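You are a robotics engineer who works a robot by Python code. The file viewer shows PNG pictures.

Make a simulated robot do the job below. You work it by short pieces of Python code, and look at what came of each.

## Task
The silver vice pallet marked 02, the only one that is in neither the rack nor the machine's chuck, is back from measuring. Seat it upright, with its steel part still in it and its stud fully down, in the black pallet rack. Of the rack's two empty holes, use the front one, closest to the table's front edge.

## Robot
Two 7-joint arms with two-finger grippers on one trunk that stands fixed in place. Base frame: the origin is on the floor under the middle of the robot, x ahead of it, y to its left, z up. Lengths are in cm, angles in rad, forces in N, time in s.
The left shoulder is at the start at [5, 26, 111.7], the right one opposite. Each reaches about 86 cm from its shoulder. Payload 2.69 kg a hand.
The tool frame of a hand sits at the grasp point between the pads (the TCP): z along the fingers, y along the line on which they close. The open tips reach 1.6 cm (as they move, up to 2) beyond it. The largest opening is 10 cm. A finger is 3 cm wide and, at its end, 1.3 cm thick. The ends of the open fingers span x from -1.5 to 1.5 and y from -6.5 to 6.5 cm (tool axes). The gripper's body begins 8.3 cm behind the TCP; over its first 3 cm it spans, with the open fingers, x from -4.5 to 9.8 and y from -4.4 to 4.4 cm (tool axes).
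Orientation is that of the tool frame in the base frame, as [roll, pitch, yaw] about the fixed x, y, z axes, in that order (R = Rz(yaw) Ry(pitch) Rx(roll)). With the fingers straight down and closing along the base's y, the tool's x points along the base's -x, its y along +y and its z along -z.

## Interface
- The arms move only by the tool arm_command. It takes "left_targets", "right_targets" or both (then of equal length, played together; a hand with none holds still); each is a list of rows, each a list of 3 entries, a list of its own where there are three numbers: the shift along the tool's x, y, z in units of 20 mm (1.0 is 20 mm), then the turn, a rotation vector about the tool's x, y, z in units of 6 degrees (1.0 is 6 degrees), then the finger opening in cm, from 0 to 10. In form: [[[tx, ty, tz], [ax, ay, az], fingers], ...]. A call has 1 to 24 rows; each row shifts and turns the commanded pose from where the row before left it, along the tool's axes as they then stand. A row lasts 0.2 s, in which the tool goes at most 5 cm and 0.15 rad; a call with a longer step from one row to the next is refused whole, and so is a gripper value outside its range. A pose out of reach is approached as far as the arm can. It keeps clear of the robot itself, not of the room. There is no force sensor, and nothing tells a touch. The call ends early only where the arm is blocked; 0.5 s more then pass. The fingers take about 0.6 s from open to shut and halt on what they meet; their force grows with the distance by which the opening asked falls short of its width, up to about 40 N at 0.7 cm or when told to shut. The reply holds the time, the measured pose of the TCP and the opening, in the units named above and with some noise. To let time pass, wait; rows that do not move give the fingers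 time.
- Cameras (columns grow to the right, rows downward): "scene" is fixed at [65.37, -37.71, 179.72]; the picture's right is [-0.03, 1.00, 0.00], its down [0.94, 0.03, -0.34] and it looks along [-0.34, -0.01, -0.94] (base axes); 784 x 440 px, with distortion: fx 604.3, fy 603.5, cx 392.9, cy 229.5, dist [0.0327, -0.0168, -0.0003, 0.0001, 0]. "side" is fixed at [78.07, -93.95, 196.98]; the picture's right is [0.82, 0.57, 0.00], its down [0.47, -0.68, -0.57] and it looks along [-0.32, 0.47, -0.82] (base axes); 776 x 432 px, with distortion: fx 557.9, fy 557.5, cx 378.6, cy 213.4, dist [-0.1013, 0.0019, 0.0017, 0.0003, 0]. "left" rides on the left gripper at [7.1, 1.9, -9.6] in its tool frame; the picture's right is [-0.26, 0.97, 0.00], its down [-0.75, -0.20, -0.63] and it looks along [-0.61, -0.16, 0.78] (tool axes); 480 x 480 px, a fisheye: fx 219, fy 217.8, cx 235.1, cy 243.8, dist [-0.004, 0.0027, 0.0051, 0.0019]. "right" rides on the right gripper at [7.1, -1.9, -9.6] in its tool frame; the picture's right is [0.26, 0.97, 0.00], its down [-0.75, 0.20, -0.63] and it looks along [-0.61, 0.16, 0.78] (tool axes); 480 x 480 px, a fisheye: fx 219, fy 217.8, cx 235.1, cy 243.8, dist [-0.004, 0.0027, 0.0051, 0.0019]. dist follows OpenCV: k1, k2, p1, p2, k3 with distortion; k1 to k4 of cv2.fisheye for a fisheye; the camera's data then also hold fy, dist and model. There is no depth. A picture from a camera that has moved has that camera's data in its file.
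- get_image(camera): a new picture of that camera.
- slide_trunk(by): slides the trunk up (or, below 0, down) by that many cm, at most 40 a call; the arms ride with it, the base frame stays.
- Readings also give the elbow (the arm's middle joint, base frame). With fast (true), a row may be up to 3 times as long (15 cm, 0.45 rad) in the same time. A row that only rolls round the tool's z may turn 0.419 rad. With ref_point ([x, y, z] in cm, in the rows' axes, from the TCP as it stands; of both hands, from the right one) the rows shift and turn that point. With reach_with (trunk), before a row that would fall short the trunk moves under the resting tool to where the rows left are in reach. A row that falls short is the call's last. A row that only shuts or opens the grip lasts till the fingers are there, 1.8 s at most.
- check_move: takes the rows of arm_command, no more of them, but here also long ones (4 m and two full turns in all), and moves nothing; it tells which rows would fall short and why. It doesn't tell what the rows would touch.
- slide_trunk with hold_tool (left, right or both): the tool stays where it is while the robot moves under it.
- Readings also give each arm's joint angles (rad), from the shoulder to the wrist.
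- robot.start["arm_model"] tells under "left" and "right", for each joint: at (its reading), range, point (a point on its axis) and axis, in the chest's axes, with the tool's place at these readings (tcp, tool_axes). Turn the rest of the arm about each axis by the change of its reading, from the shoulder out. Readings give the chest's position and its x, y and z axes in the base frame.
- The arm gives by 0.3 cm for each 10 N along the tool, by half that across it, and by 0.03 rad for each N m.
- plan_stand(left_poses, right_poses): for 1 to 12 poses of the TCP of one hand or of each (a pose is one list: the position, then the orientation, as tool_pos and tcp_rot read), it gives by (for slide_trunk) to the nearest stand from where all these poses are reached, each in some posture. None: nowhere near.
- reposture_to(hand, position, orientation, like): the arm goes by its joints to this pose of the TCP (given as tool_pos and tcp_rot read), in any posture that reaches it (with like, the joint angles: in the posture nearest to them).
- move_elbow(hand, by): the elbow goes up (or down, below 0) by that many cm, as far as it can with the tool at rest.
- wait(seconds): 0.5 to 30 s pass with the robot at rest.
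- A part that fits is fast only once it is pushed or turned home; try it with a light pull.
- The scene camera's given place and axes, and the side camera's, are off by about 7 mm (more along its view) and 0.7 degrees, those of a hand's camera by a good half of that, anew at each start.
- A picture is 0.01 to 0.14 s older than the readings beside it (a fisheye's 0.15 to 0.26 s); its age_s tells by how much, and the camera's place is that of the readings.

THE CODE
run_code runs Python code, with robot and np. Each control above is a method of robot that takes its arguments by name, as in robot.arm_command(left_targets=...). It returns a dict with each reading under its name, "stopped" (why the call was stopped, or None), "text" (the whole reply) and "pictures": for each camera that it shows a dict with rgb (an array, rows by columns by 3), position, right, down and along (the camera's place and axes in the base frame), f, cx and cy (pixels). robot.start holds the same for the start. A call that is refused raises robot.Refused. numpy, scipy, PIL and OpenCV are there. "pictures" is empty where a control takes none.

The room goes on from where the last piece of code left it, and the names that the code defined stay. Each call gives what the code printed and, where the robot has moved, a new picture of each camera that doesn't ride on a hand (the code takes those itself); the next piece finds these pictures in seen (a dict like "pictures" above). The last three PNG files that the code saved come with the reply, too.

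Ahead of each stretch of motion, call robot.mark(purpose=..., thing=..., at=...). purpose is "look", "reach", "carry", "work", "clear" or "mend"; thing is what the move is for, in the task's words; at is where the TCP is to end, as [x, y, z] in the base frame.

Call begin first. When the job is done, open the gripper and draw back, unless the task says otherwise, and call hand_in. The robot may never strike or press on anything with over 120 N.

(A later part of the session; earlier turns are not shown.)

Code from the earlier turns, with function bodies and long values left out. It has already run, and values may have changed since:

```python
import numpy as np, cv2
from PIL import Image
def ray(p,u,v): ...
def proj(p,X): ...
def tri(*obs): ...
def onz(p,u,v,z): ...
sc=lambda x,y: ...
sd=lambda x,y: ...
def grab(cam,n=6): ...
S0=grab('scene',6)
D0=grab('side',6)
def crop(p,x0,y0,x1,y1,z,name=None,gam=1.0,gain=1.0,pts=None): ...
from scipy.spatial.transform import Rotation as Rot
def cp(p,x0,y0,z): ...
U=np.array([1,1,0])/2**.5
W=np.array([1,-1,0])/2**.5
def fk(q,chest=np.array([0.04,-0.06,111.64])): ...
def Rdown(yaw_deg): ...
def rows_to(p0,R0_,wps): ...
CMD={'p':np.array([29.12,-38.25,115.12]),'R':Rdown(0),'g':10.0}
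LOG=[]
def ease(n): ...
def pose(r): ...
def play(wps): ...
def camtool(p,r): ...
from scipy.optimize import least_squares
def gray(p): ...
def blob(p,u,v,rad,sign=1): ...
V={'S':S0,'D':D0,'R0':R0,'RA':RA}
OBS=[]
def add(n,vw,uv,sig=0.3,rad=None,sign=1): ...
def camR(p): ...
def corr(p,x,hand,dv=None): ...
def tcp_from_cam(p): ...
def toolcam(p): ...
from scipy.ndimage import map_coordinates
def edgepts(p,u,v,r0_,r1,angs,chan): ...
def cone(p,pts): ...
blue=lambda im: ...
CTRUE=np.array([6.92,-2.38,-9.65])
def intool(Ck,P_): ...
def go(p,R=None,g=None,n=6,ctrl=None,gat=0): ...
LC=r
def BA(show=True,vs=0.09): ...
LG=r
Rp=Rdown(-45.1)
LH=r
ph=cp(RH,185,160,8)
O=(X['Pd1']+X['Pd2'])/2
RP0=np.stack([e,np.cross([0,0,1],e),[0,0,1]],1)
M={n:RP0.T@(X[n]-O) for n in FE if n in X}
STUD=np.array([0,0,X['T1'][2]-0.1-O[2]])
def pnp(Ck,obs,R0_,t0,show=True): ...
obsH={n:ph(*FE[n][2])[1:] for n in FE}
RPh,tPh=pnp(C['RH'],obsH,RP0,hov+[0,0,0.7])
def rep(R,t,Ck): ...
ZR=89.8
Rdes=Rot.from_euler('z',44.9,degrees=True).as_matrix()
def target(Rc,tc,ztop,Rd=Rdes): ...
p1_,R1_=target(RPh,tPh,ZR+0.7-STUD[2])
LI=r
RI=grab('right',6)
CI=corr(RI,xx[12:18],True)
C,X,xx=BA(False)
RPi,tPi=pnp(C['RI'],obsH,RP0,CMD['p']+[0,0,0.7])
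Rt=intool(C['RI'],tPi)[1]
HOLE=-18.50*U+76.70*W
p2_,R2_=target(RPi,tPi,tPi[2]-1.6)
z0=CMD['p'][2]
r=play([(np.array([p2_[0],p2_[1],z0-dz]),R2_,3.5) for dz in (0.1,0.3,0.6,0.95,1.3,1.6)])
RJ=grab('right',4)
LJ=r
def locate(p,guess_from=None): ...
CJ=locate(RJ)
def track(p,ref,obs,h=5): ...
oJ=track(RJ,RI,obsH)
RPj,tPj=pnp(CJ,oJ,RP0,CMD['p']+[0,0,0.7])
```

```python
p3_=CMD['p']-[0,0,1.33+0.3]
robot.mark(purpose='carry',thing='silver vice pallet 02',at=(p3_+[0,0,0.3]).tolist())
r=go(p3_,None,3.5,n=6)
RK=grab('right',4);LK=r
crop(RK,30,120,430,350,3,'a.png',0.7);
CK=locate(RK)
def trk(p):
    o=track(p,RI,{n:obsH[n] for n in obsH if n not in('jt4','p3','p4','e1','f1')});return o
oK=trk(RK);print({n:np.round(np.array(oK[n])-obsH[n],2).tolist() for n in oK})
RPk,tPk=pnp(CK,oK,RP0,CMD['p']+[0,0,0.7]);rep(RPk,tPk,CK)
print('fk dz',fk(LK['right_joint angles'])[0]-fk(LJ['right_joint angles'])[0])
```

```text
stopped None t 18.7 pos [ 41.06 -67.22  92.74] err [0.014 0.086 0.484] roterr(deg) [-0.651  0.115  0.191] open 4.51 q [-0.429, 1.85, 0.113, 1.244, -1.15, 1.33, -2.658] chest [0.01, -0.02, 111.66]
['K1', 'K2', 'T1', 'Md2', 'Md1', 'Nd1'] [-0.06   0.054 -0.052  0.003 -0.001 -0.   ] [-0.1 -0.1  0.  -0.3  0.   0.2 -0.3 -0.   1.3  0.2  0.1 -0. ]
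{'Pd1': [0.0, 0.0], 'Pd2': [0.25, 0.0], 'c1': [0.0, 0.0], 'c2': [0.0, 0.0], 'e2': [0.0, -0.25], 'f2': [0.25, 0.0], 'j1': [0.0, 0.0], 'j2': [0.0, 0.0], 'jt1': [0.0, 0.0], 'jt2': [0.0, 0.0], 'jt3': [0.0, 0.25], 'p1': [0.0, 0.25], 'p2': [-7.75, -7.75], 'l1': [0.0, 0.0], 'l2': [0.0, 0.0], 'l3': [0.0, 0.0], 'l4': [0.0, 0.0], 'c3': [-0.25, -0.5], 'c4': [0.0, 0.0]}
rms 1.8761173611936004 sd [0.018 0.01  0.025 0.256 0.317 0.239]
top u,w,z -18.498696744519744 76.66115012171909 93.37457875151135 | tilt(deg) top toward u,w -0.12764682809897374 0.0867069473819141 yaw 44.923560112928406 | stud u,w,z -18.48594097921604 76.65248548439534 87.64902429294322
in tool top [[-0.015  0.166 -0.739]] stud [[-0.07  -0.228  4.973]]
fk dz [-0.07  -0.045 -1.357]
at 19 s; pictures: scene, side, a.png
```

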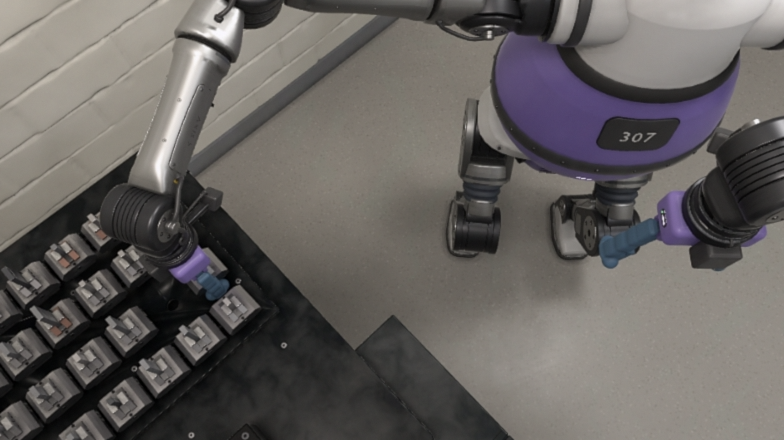

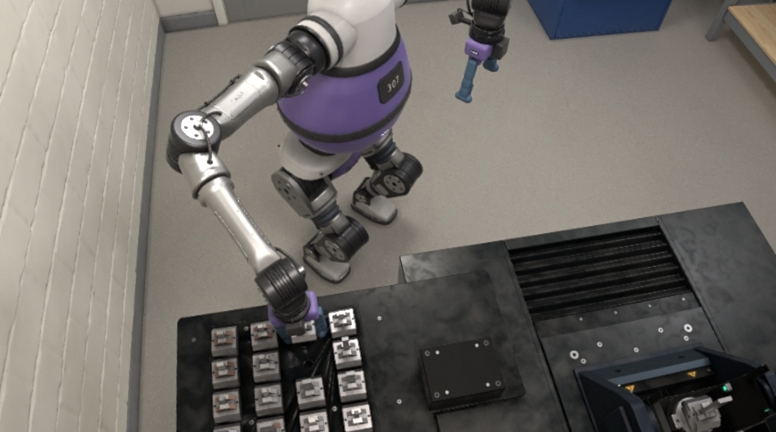

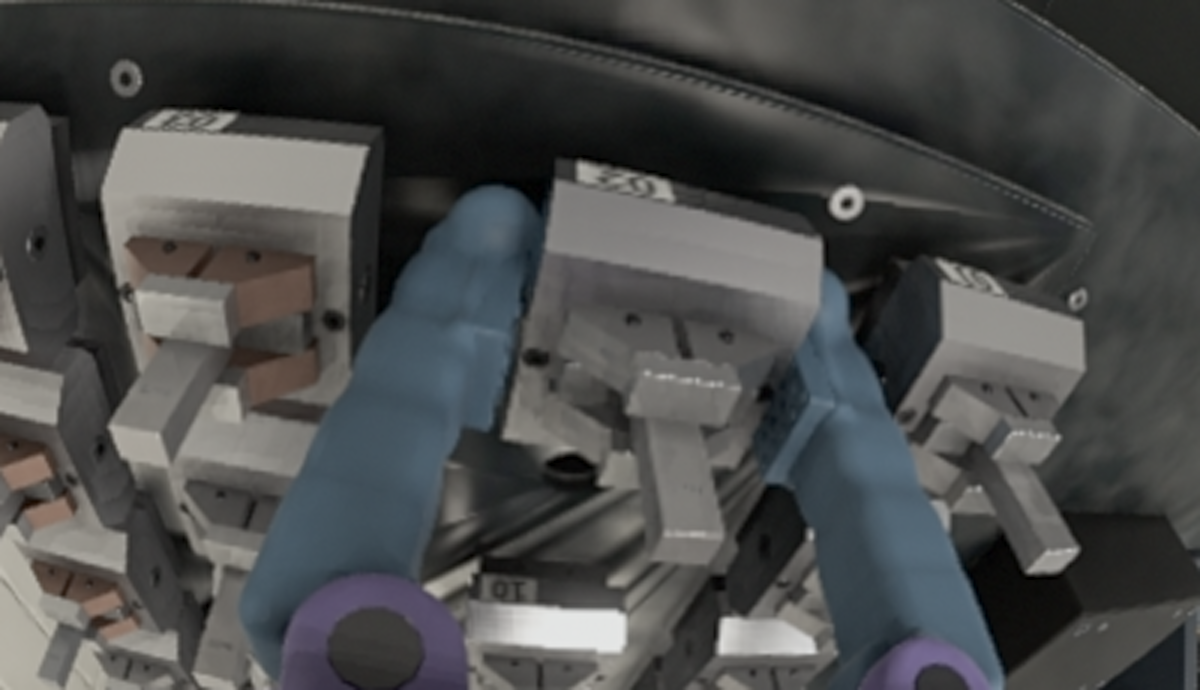

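```python
crop(RK,55,145,170,285,9,'a.png',0.8)
crop(RK,315,190,405,320,9,'b.png',0.8)
crop(RK,185,160,315,320,8,'c.png',0.8);
```

```text
at 19 s; pictures: a.png, b.png, c.png
```

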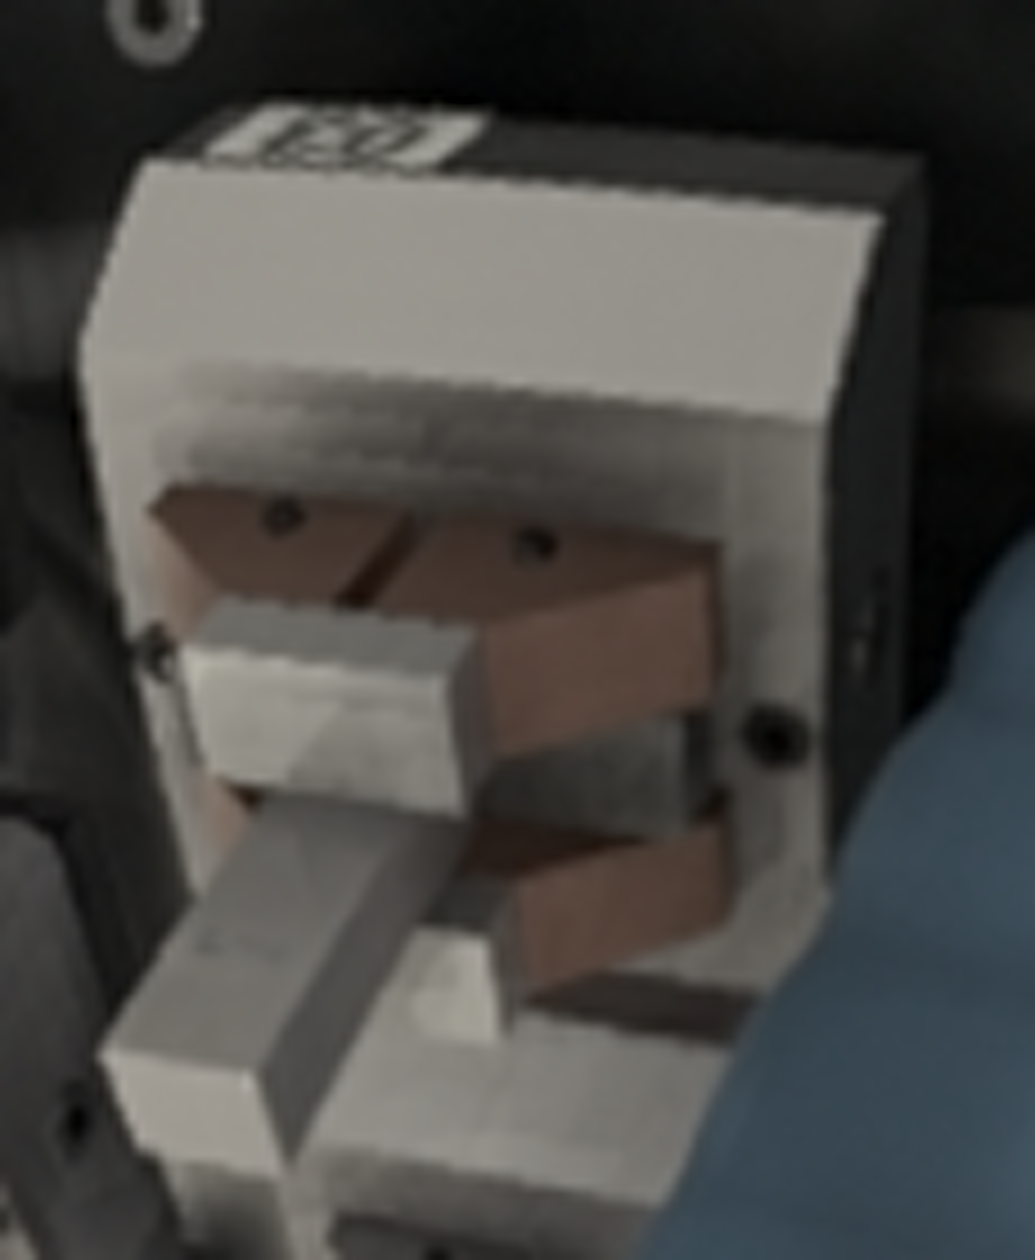

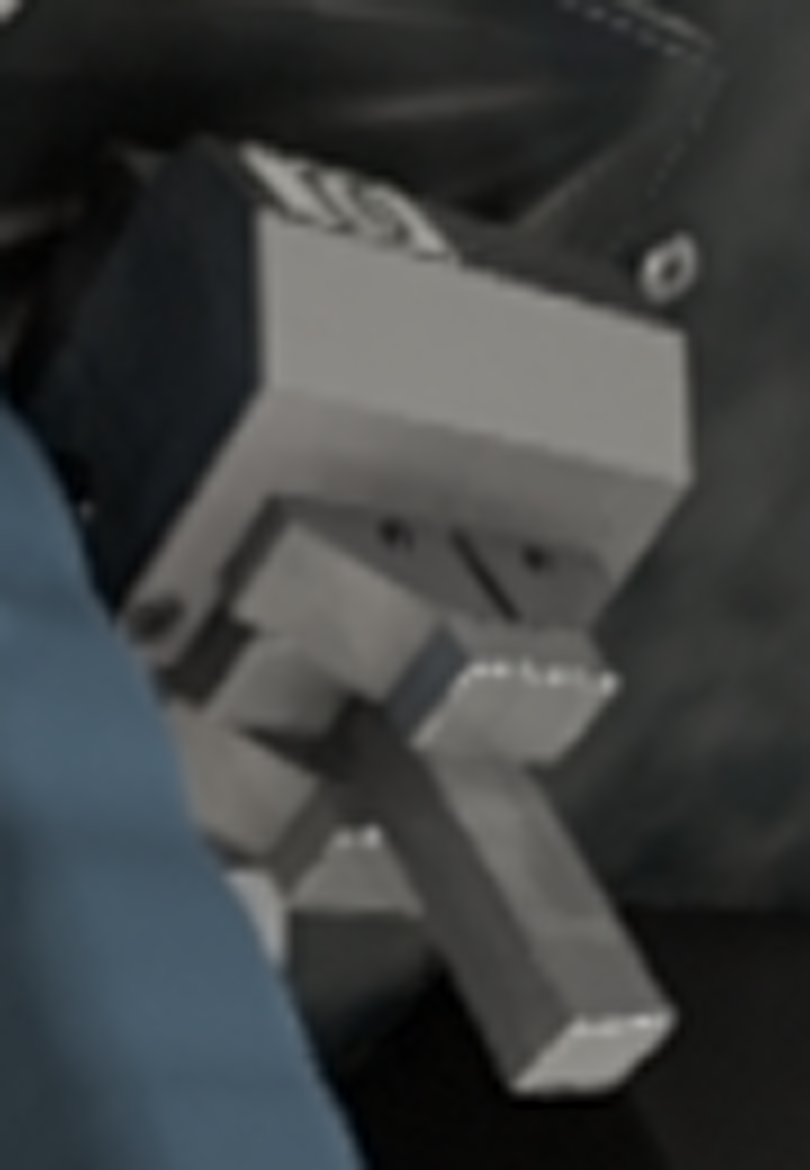

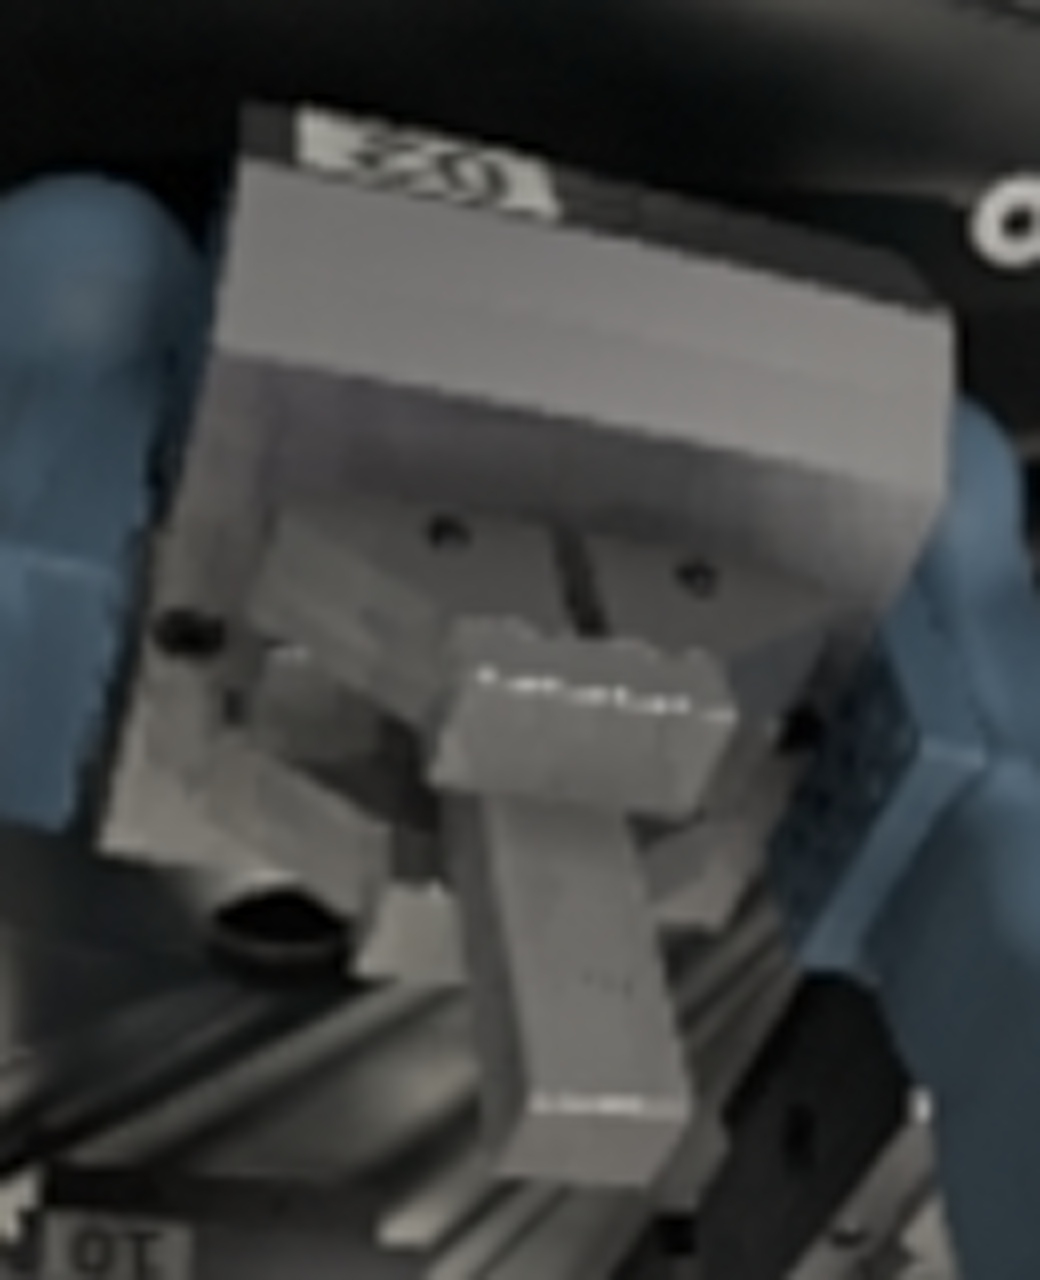

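```python
k3=cp(RK,55,145,9);k1=cp(RK,315,190,9)
o3={n:k3(*q)[1:] for n,q in {'e1':(143,157),'e2':(884,212),'c1':(78,346),'c2':(826,420),'Pd1':(155,655),'Pd2':(775,737),'f2':(924,158),'l1':(200,157),'l2':(447,170),'l3':(262,101),'l4':(495,115)}.items()}
o1={n:k1(*q)[1:] for n,q in {'e1':(254,208),'e2':(685,331),'c1':(266,384),'c2':(694,484),'Pd1':(157,620),'f1':(204,133),'l1':(289,216),'l2':(459,263),'l3':(236,141)}.items()}
o2={n:obsH[n] for n in('e1','e2','c1','c2','Pd1','Pd2','f1','f2','l1','l2','l3','l4','c3','c4')}
def fit4(Ck,obs,t0):
    Pm=np.array([M[n] for n in obs]);uv=np.array(list(obs.values()))
    f=lambda x:(proj(Ck,Pm@Rot.from_euler('z',x[3]).as_matrix().T+t0+x[:3])-uv).ravel()
    s_=least_squares(f,[0,0,0,.78],loss='soft_l1',f_scale=.6);t=t0+s_.x[:3]
    print('u,w,z %.2f %.2f %.2f yaw %.1f rms %.2f'%(t@U,t@W,t[2],np.degrees(s_.x[3]),np.sqrt(np.mean(s_.fun**2))));return t
ts=[fit4(CK,o,HOLE+du*U+[0,0,93.25]) for o,du in[(o3,-7.8),(o2,0),(o1,7.8)]]
print('02 minus mean of neighbours',(ts[1]-(ts[0]+ts[2])/2)@np.stack([U,W,[0,0,1]],1))
```

```text
u,w,z -26.31 76.78 93.14 yaw 46.3 rms 0.71
u,w,z -18.50 76.67 93.38 yaw 44.8 rms 0.48
u,w,z -10.61 76.76 93.19 yaw 46.5 rms 0.75
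02 minus mean of neighbours [-0.041 -0.103  0.213]
at 19 s; pictures: none, as the robot has not moved
```

```python
r=robot.wait(seconds=0.5);LK2=r;print(r['right_tool_pos'],r['right_joint angles'],r['right_opening'],r['chest position'])
RK2=grab('right',8)
for n,rad,sg in [('K1',7.5,1),('K2',6.5,1),('Md2',4.5,-1)]:
    g=proj(CK,X[n])[0];print(n,np.array(blob(RK,*g,rad,sg)),np.array(blob(RK2,*g,rad,sg)))
CK2=locate(RK2);print(CK['position'],CK2['position'])
for nm,r_,Ck in [('B',LOG[1],C['RB']),('C',LC,C['RC']),('G',LG,None),('H',LH,C['RH']),('I',LI,C['RI']),('J',LJ,CJ),('K',LK2,CK2)]:
    t=fk(r_['right_joint angles'],np.array(r_['chest position']))[0]
    print(nm,t,np.array(r_['right_tool_pos']),None if Ck is None else Ck['position']-intool(Ck,t)[1]@CTRUE-t)
```

```text
[41.06, -67.22, 92.74] [-0.431, 1.85, 0.113, 1.244, -1.15, 1.328, -2.658] 4.51 [-0.0, -0.02, 111.65]
K1 [311.883 186.926] [312.101 187.222]
K2 [ 71.736 145.456] [ 71.965 145.373]
Md2 [140.45  226.474] [140.29  226.426]
['K1', 'K2', 'T1', 'Md2', 'Md1', 'Nd1'] [-0.033  0.081 -0.068  0.     0.001  0.   ] [-0.1 -0.1 -0.  -0.3 -0.1  0.  -0.4  0.   1.5  0.2  0.2 -0. ]
[ 34.055 -64.677 102.158] [ 34.082 -64.64  102.143]
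B [ 54.024 -49.419  96.903] [ 53.88 -49.5   96.97] [ 0.006 -0.007  0.056]
C [ 53.97  -49.637  92.113] [ 53.86 -49.67  92.2 ] [-0.022 -0.004  0.228]
G [ 53.952 -49.663  92.098] [ 53.83 -49.7   92.2 ] None
H [ 41.274 -67.298 102.21 ] [ 41.23 -67.25 102.35] [-0.04   0.03   0.043]
I [ 41.067 -67.443  95.423] [ 40.96 -67.22  95.41] [-0.053  0.022 -0.011]
J [ 41.147 -67.347  93.897] [ 41.23 -67.27  93.96] [-0.069 -0.041 -0.108]
K [ 41.019 -67.324  92.479] [ 41.06 -67.22  92.74] [ 0.016 -0.019  0.122]
at 19 s; pictures: scene, side
```

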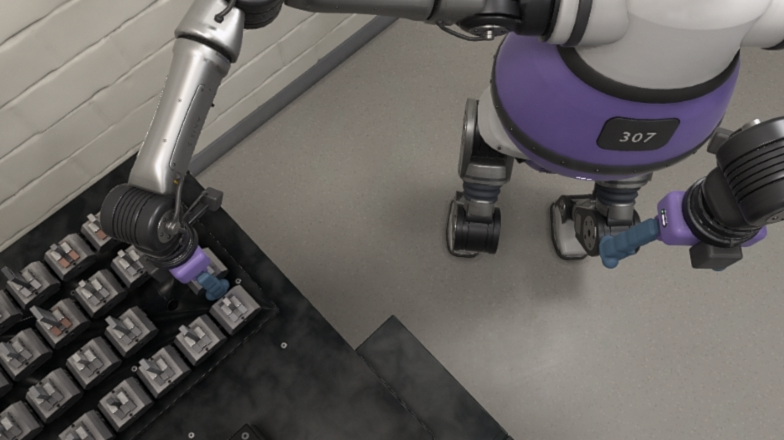

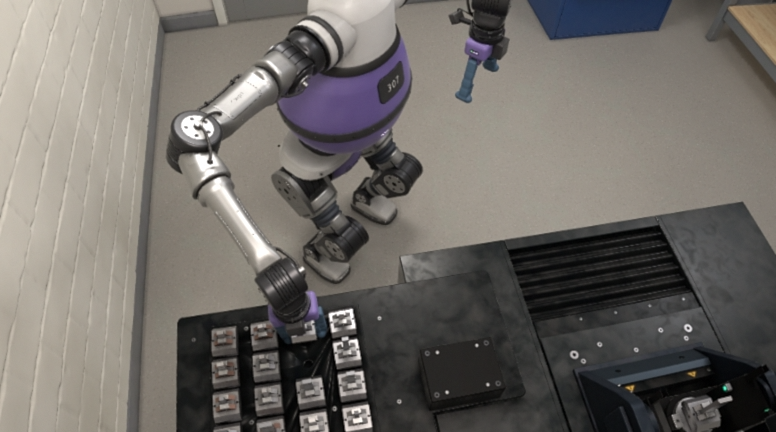

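```python
def rect(p,Ck,z,u0,u1,w0,w1,s=50):
    uu,ww=np.meshgrid(np.arange(u0,u1,1/s),np.arange(w0,w1,1/s))
    Pw=uu.reshape(-1,1)*U+ww.reshape(-1,1)*W+[0,0,z];q=proj(Ck,Pw).astype(np.float32)
    return cv2.remap(np.asarray(p['rgb'],np.float32),q[:,0].reshape(uu.shape),q[:,1].reshape(uu.shape),cv2.INTER_CUBIC)
im=rect(RK2,CK2,93.24,-30,-7,73,81,60)
Image.fromarray((255*np.clip(im/200,0,1)**.8).astype(np.uint8)).save('a.png')
def edge(p,a_,b_,t0=.12,t1=.88,n=25,hw=2.5,Ck=None):
    # sub-pixel edge points along the great circle between two pixels
    g=gray(p);d0=ray(Ck,*a_)[1];d1=ray(Ck,*b_)[1];out=[]
    for t in np.linspace(t0,t1,n):
        q=proj(Ck,[Ck['position']+(1-t)*d0+t*d1,Ck['position']+(1-t-.01)*d0+(t+.01)*d1]);tt=q[1]-q[0];tt/=np.linalg.norm(tt);nn=np.array([-tt[1],tt[0]])
        rr=np.arange(-hw,hw+.01,.1);s_=np.mean([map_coordinates(g,[q[0][1]+rr*nn[1]+k*tt[1],q[0][0]+rr*nn[0]+k*tt[0]],order=1) for k in(-1,0,1)],0)
        d=np.gradient(s_);d=d*np.sign(d.sum());w=np.clip(d-.15*d.max(),0,None)
        if abs(s_[-1]-s_[0])>8: out.append(q[0]+nn*(rr*w).sum()/w.sum())
    return np.array(out)
E={};allp=[]
for nm,o in[('03',o3),('02',o2),('01',o1)]:
    E[nm]={}
    for k,(a_,b_,t0,t1) in {'e':('e1','e2',.52,.92),'c':('c1','c2',.15,.8),'L':('e1','c1',.15,.85),'R':('e2','c2',.15,.85)}.items():
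        E[nm][k]=edge(RK2,o[a_],o[b_],t0,t1,Ck=CK2);allp+=list(E[nm][k])
crop(RK2,55,145,405,280,4,'b.png',0.7,pts=allp)
# bevel plane model: width between L and R edges when the bevel plane is at the height that the e/c edges give
def fitE(nm,t0,o,Ck):
    hwid=2.4;yc,ye,ze=2.10,2.86,-0.98
    L={'e':([-hwid,ye,ze],[hwid,ye,ze]),'c':([-hwid,yc,0],[hwid,yc,0]),'L':([-hwid,ye,ze],[-hwid,yc,0]),'R':([hwid,ye,ze],[hwid,yc,0])}
    D={k:np.array([ray(Ck,*q)[1] for q in v]) for k,v in E[nm].items() if len(v)}
    def f(x):
        R=Rot.from_euler('z',x[3]).as_matrix();res=[]
        for k in D:
            A,B=[R@np.array(v)+t0+x[:3]-Ck['position'] for v in L[k]];n=np.cross(A,B);n/=np.linalg.norm(n);res.append(D[k]@n*219)
        return np.concatenate(res)
    s_=least_squares(f,[0,0,0,.78],loss='soft_l1',f_scale=.3);t=t0+s_.x[:3]
    print(nm,'u,w,z %.2f %.2f %.2f yaw %.1f rms %.2f'%(t@U,t@W,t[2],np.degrees(s_.x[3]),np.sqrt(np.mean(s_.fun**2))),{k:len(v) for k,v in D.items()});return t
for nm,o,du in[('03',o3,-7.8),('02',o2,0),('01',o1,7.8)]: fitE(nm,HOLE+du*U+[0,0,93.25],o,CK2)
```

```text
03 u,w,z -26.26 76.81 93.15 yaw 47.5 rms 0.18 {'e': 25, 'c': 25, 'L': 25, 'R': 25}
02 u,w,z -18.44 76.70 93.27 yaw 45.7 rms 0.32 {'e': 25, 'c': 25, 'L': 25, 'R': 25}
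01 u,w,z -10.57 76.81 93.13 yaw 46.4 rms 0.19 {'e': 25, 'c': 25, 'L': 25, 'R': 25}
at 19 s; pictures: a.png, b.png
```

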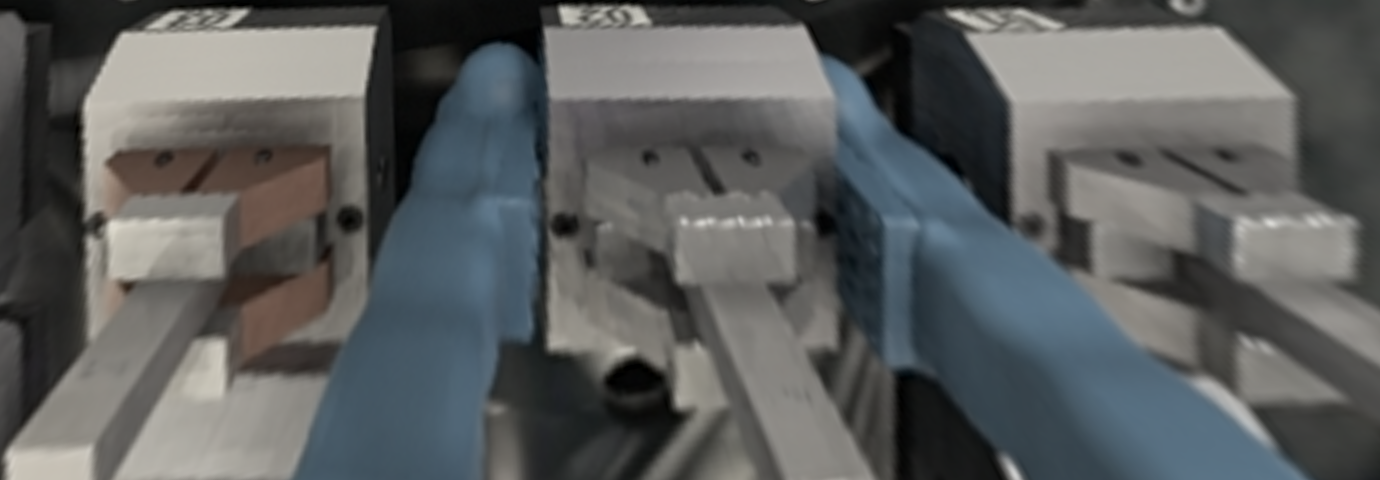

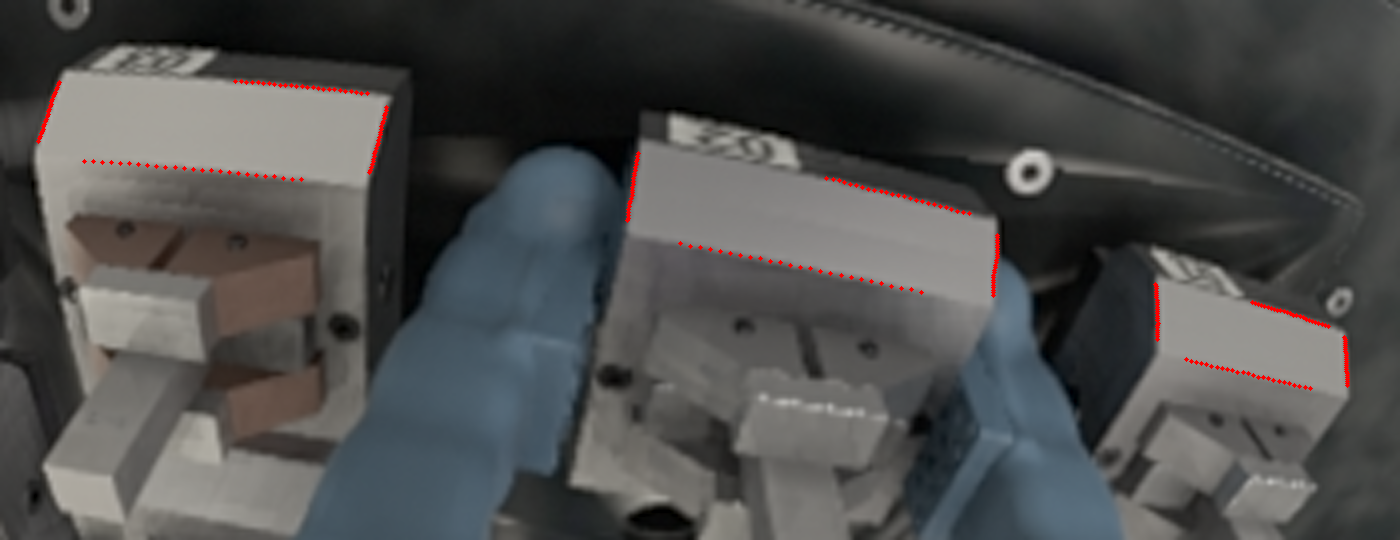

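```python
robot.mark(purpose='work',thing='silver vice pallet 02',at=[41.05,-67.3,92.5])
r=go(CMD['p']-[0,0,0.55],None,3.5,n=3)
r=robot.wait(seconds=0.5);LM=r;print(r['right_tool_pos'],r['right_opening'],fk(r['right_joint angles'],np.array(r['chest position']))[0])
RM=grab('right',8)
CM=locate(RM);print(CK2['position'],CM['position'])
for p,Ck in[(RK2,CK2),(RM,CM)]:
    oo=trk(p);oo.pop('p2',None);print({n:np.round(np.array(oo[n])-obsH[n],2).tolist() for n in oo})
    R_,t_=pnp(Ck,oo,RP0,HOLE+[0,0,93.3]);rep(R_,t_,Ck)
im=np.vstack([rect(RK2,CK2,93.24,-30,-7,73,80,60),rect(RM,CM,93.24,-30,-7,73,80,60)])
Image.fromarray((255*np.clip(im/200,0,1)**.8).astype(np.uint8)).save('a.png')
```

```text
stopped None t 19.9 pos [ 41.06 -67.2   92.71] err [0.014 0.106 1.004] roterr(deg) [-0.894  0.198  0.078] open 4.51 q [-0.44, 1.854, 0.117, 1.243, -1.15, 1.325, -2.656] chest [-0.15, 0.21, 111.7]
[41.06, -67.2, 92.71] 4.51 [ 40.967 -67.088  92.502]
['K1', 'K2', 'T1', 'Md2', 'Md1', 'Nd1'] [ 0.089  0.042 -0.059  0.001 -0.     0.001] [-0.1 -0.1  0.1 -0.3 -0.1  0.  -0.5  0.1  1.5  0.2  0.2  0.1]
[ 34.082 -64.64  102.143] [ 34.104 -64.559 102.106]
{'Pd1': [0.0, 0.0], 'Pd2': [0.0, 0.0], 'c1': [0.0, 0.0], 'c2': [0.0, -0.5], 'e2': [0.0, 0.0], 'f2': [0.25, 0.0], 'j1': [0.0, 0.0], 'j2': [0.0, 0.0], 'jt1': [0.0, 0.0], 'jt2': [0.0, 0.0], 'jt3': [0.0, 0.25], 'p1': [0.0, 0.0], 'l1': [0.0, 0.0], 'l2': [0.0, 0.0], 'l3': [0.0, 0.0], 'l4': [0.0, 0.0], 'c3': [-0.25, -0.5], 'c4': [0.0, 0.0]}
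rms 0.4648001373862118 sd [0.017 0.01  0.025 0.239 0.31  0.229]
top u,w,z -18.491693702585614 76.64946349283107 93.36329610590782 | tilt(deg) top toward u,w 0.30797193897470154 0.025644148552614408 yaw 44.83644382214119 | stud u,w,z -18.522469381325095 76.64690086949588 87.63780416773538
in tool top [[-0.007  0.162 -0.753]] stud [[-0.065 -0.252  4.957]]
{'Pd1': [0.0, 0.0], 'Pd2': [0.25, 0.0], 'c1': [0.0, 0.0], 'c2': [0.0, -0.75], 'e2': [0.0, -0.25], 'f2': [0.25, 0.0], 'j1': [0.0, 0.0], 'j2': [0.0, 0.0], 'jt1': [0.0, 0.0], 'jt2': [0.0, 0.0], 'jt3': [0.0, 0.25], 'p1': [0.0, 0.0], 'l1': [0.0, 0.0], 'l2': [0.0, 0.0], 'l3': [0.0, 0.0], 'l4': [0.0, 0.0], 'c3': [-0.25, -0.5], 'c4': [0.0, 0.0]}
rms 0.4924204435884095 sd [0.017 0.01  0.025 0.24  0.314 0.234]
top u,w,z -18.47167797085941 76.63771049075584 93.33662577710565 | tilt(deg) top toward u,w 0.6421405161661756 -0.1974320515029749 yaw 44.89030393857283 | stud u,w,z -18.535847162042625 76.65743990315022 87.61144414603862
in tool top [[-0.004  0.163 -0.756]] stud [[-0.062 -0.25   4.955]]
at 20 s; pictures: scene, side, a.png
```

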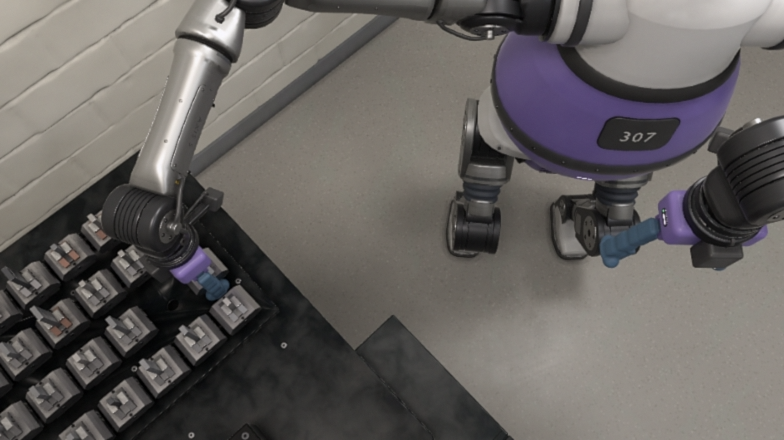

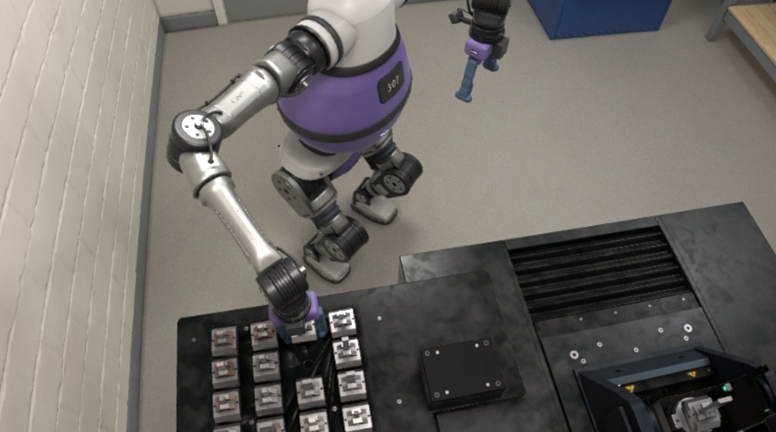

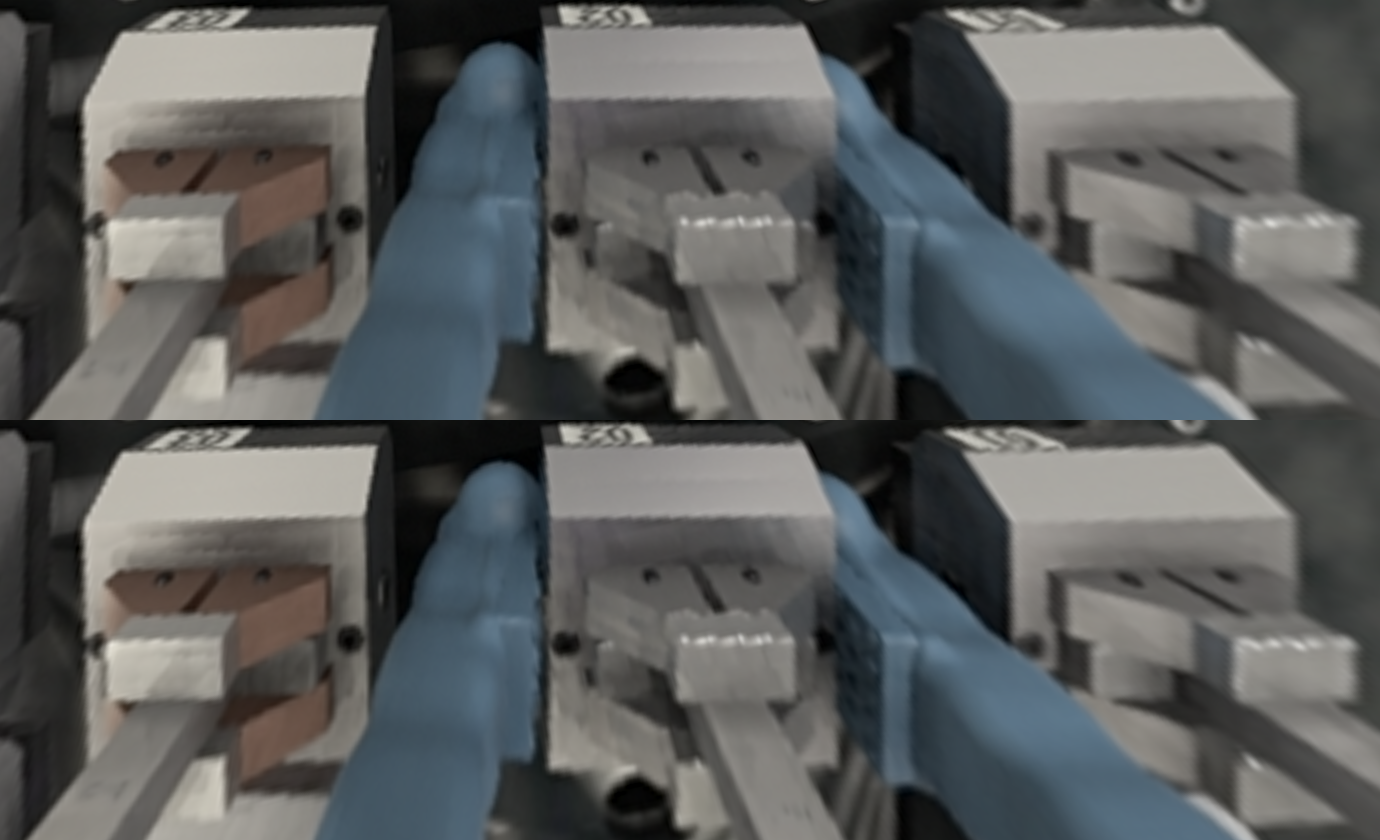

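```python
robot.mark(purpose='clear',thing='silver vice pallet 02',at=[41.05,-67.3,106])
pz=CMD['p'].copy()
r=play([(pz+[0,0,0.45],CMD['R'],3.5),(pz+[0,0,0.85],CMD['R'],3.5),(pz+[0,0,0.85],CMD['R'],5.7),(pz+[0,0,0.85],CMD['R'],5.7),(pz+[0,0,0.85],CMD['R'],5.7)])
RN=grab('right',8);LN=r
CN=locate(RN);print(CN['position'])
oo=trk(RN);print({n:np.round(np.array(oo[n])-obsH[n],2).tolist() for n in oo})
oo={n:oo[n] for n in oo if np.linalg.norm(np.array(oo[n])-obsH[n])<5}
R_,t_=pnp(CN,oo,RP0,HOLE+[0,0,93.3]);rep(R_,t_,CN)
im=np.vstack([rect(RM,CM,93.24,-30,-7,73,80,60),rect(RN,CN,93.24,-30,-7,73,80,60)])
Image.fromarray((255*np.clip(im/200,0,1)**.8).astype(np.uint8)).save('a.png')
crop(RN,0,0,480,480,2,'b.png',0.7);
```

```text
stopped None t 21.7 pos [ 41.12 -67.35  92.69] err [ 0.074 -0.044  0.134] roterr(deg) [-0.165  0.114  0.129] open 5.69 q [-0.435, 1.852, 0.119, 1.237, -1.141, 1.333, -2.665] chest [0.07, 0.05, 111.72]
['K1', 'K2', 'T1', 'Md2', 'Md1', 'Nd1'] [ 0.075 -0.194 -0.049  0.003  0.002 -0.001] [ 0.3 -0.2 -0.  -0.3 -0.  -0.1 -0.2  0.   1.5  0.3 -1.   0.2]
[ 34.15  -64.766 102.229]
{'Pd1': [-2.5, -4.0], 'c1': [-3.75, -3.75], 'c2': [-3.75, -4.0], 'e2': [-4.25, -4.0], 'f2': [-0.5, 3.0], 'j1': [-3.75, -4.25], 'j2': [-4.0, -4.5], 'jt1': [-3.75, -5.25], 'jt2': [-4.25, -5.0], 'jt3': [-4.0, -4.5], 'p1': [-4.5, -7.0], 'p2': [3.5, 4.5], 'l1': [-3.5, -3.0], 'l2': [-4.25, -3.75], 'l3': [-3.75, -2.75], 'l4': [-4.0, -3.25], 'c3': [-2.5, -4.25], 'c4': [-1.75, -4.0]}
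rms 2.1433105020926067 sd [0.032 0.027 0.052 1.051 0.787 0.457]
top u,w,z -18.643420180433722 76.67652069550103 93.23156610610259 | tilt(deg) top toward u,w -1.9680318174834919 3.6700473377982945 yaw 45.63520605173174 | stud u,w,z -18.446754486911182 76.30977235406843 87.52113443217762
in tool top [[ 0.031 -0.021 -0.579]] stud [[ 0.293 -0.25   5.136]]
at 22 s; pictures: scene, side, a.png, b.png
```

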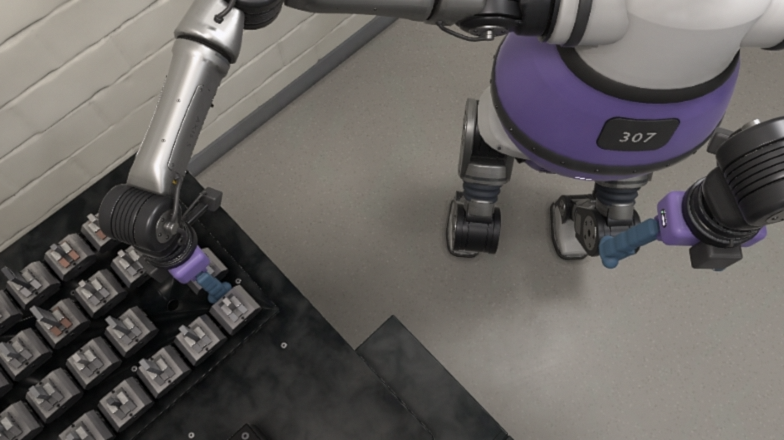

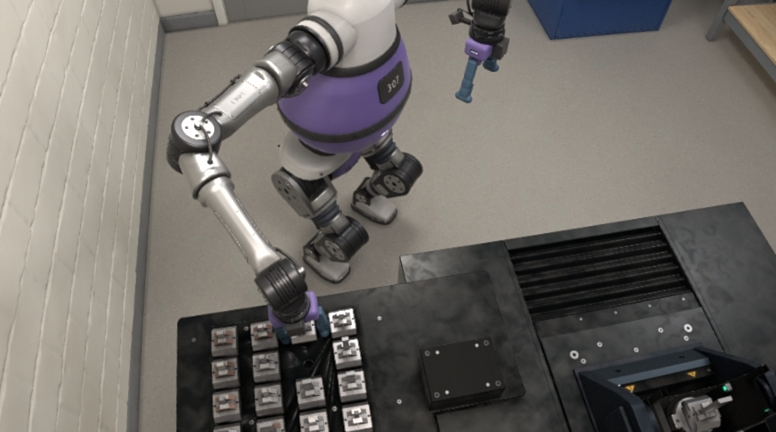

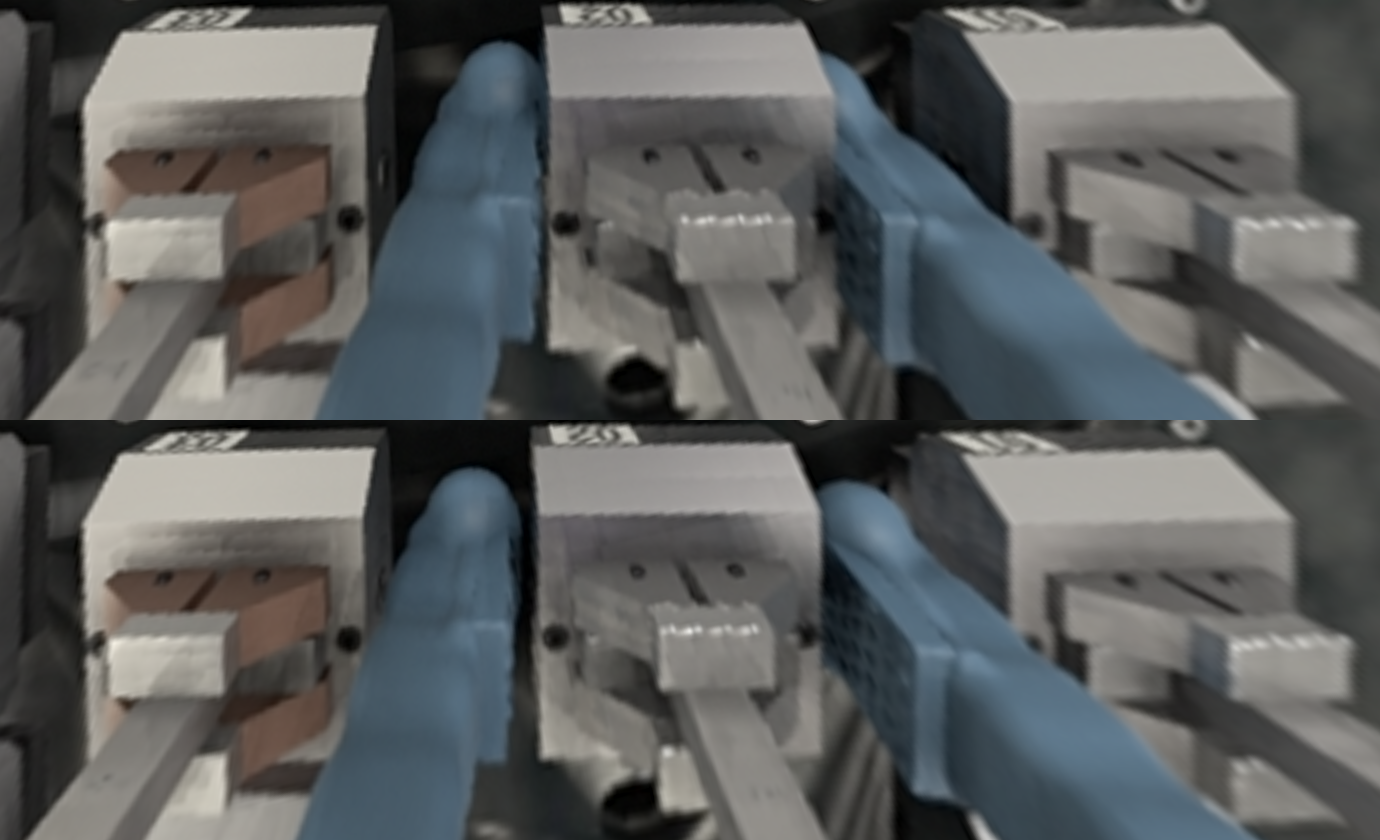

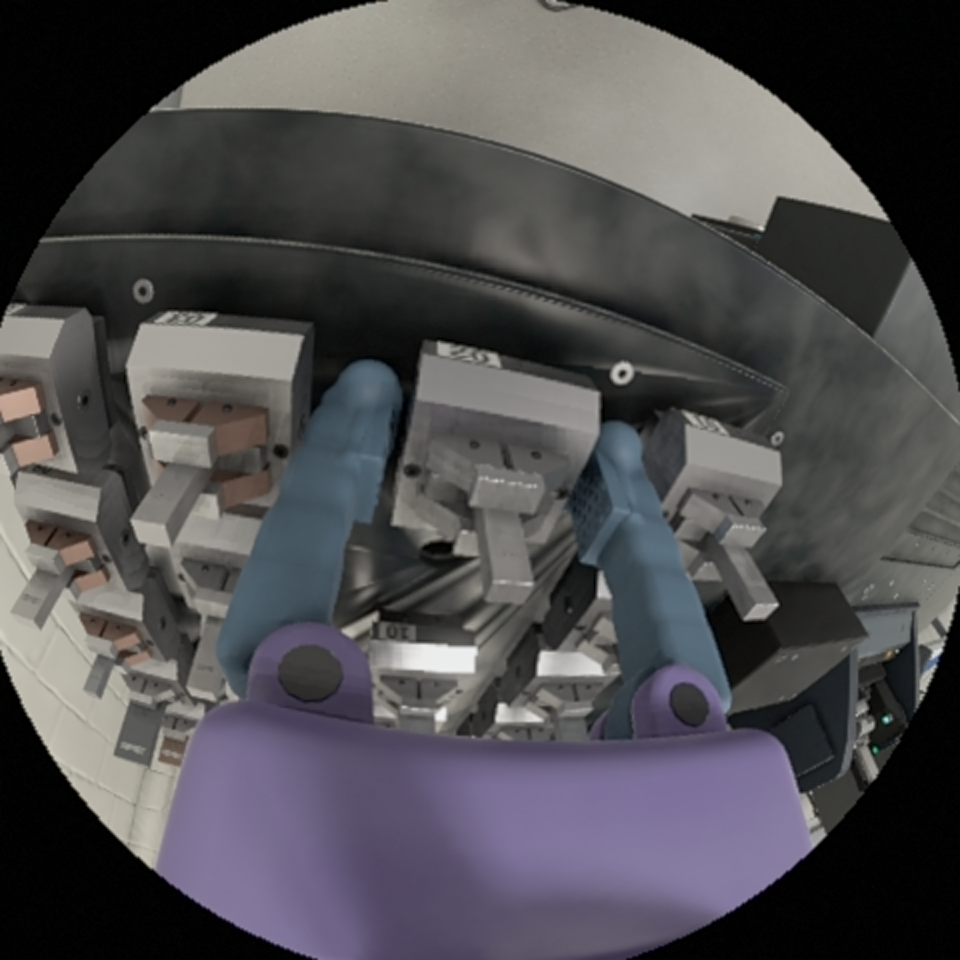

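```python
oo=trk(RN);oo={n:oo[n] for n in oo if n not in('f2','p2')}
oo['Pd2']=blob(RN,279.5,246.5,3.2,-1)
R_,t_=pnp(CN,oo,RP0,HOLE+[0,0,93.3]);rep(R_,t_,CN)
def shift(o,ref,p):
    t=track(p,ref,o,6);d=np.median([np.array(t[n])-o[n] for n in t],0);return {n:(t[n] if n in t and np.linalg.norm(np.array(t[n])-o[n]-d)<1.5 else tuple(np.array(o[n])+d)) for n in o}
allp=[]
for nm,o,du in[('03',o3,-7.8),('02',o2,0),('01',o1,7.8)]:
    o=shift(o,RK2,RN);E[nm]={}
    for k,(a_,b_,t0,t1) in {'e':('e1','e2',.52,.92),'c':('c1','c2',.15,.8),'L':('e1','c1',.15,.85),'R':('e2','c2',.15,.85)}.items():
        E[nm][k]=edge(RN,o[a_],o[b_],t0,t1,Ck=CN);allp+=list(E[nm][k])
    fitE(nm,HOLE+du*U+[0,0,93.25],o,CN)
crop(RN,185,160,315,320,7,'a.png',0.8,pts=proj(CN,np.array(list(M.values()))@R_.T+t_));
```

```text
rms 0.4267764190840313 sd [0.017 0.009 0.025 0.248 0.313 0.219]
top u,w,z -18.620306866171145 76.69601977469297 93.11595567757502 | tilt(deg) top toward u,w -0.13818121015514717 0.49350091219007425 yaw 45.49711568378049 | stud u,w,z -18.60649839860191 76.64670415982961 87.39060949241976
in tool top [[ 0.01  -0.007 -0.462]] stud [[-0.047 -0.418  5.248]]
03 u,w,z -26.29 76.83 93.12 yaw 47.5 rms 0.21 {'e': 25, 'c': 25, 'L': 25, 'R': 25}
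02 u,w,z -18.60 76.72 93.10 yaw 46.2 rms 0.23 {'e': 25, 'c': 25, 'L': 25, 'R': 25}
01 u,w,z -10.68 76.80 93.20 yaw 46.3 rms 0.18 {'e': 25, 'c': 25, 'L': 25, 'R': 25}
at 22 s; pictures: a.png
```

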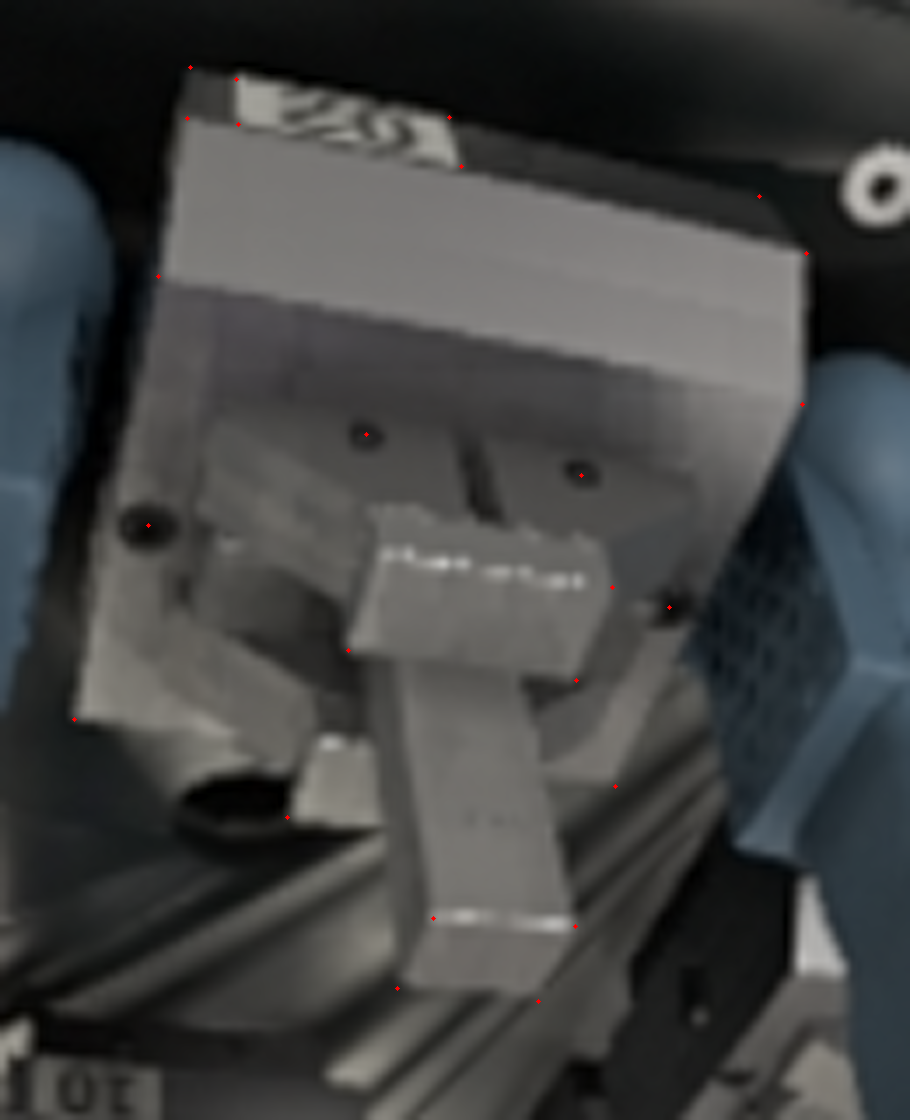

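```python
x_,y_,_=CMD['p'];end=np.array([37.5,-57.0,111.0])
robot.mark(purpose='clear',thing='silver vice pallet 02',at=end.tolist())
r=go(end,Rp,10,n=12,ctrl=[[x_,y_,103],[x_,y_,109]],gat=6)
RZ=grab('right',5);SZ=grab('scene',5);DZ=grab('side',5)
crop(RZ,90,130,390,370,4,'a.png',0.7)
Image.fromarray(np.hstack([crop(S0,100,170,360,400,3,None,.7),crop(SZ,100,170,360,400,3,None,.7)])).save('b.png')
Image.fromarray(np.hstack([crop(D0,200,270,440,432,3,None,.7),crop(DZ,200,270,440,432,3,None,.7)])).save('c.png')
```

```text
stopped None t 24.6 pos [ 37.54 -56.81 111.11] err [0.04 0.19 0.11] roterr(deg) [ 0.023 -0.186 -0.14 ] open 10.0 q [0.084, 2.037, 0.04, 1.562, -1.103, 1.689, -2.342] chest [0.08, 0.02, 111.72]
at 25 s; pictures: scene, side, a.png, b.png, c.png
```

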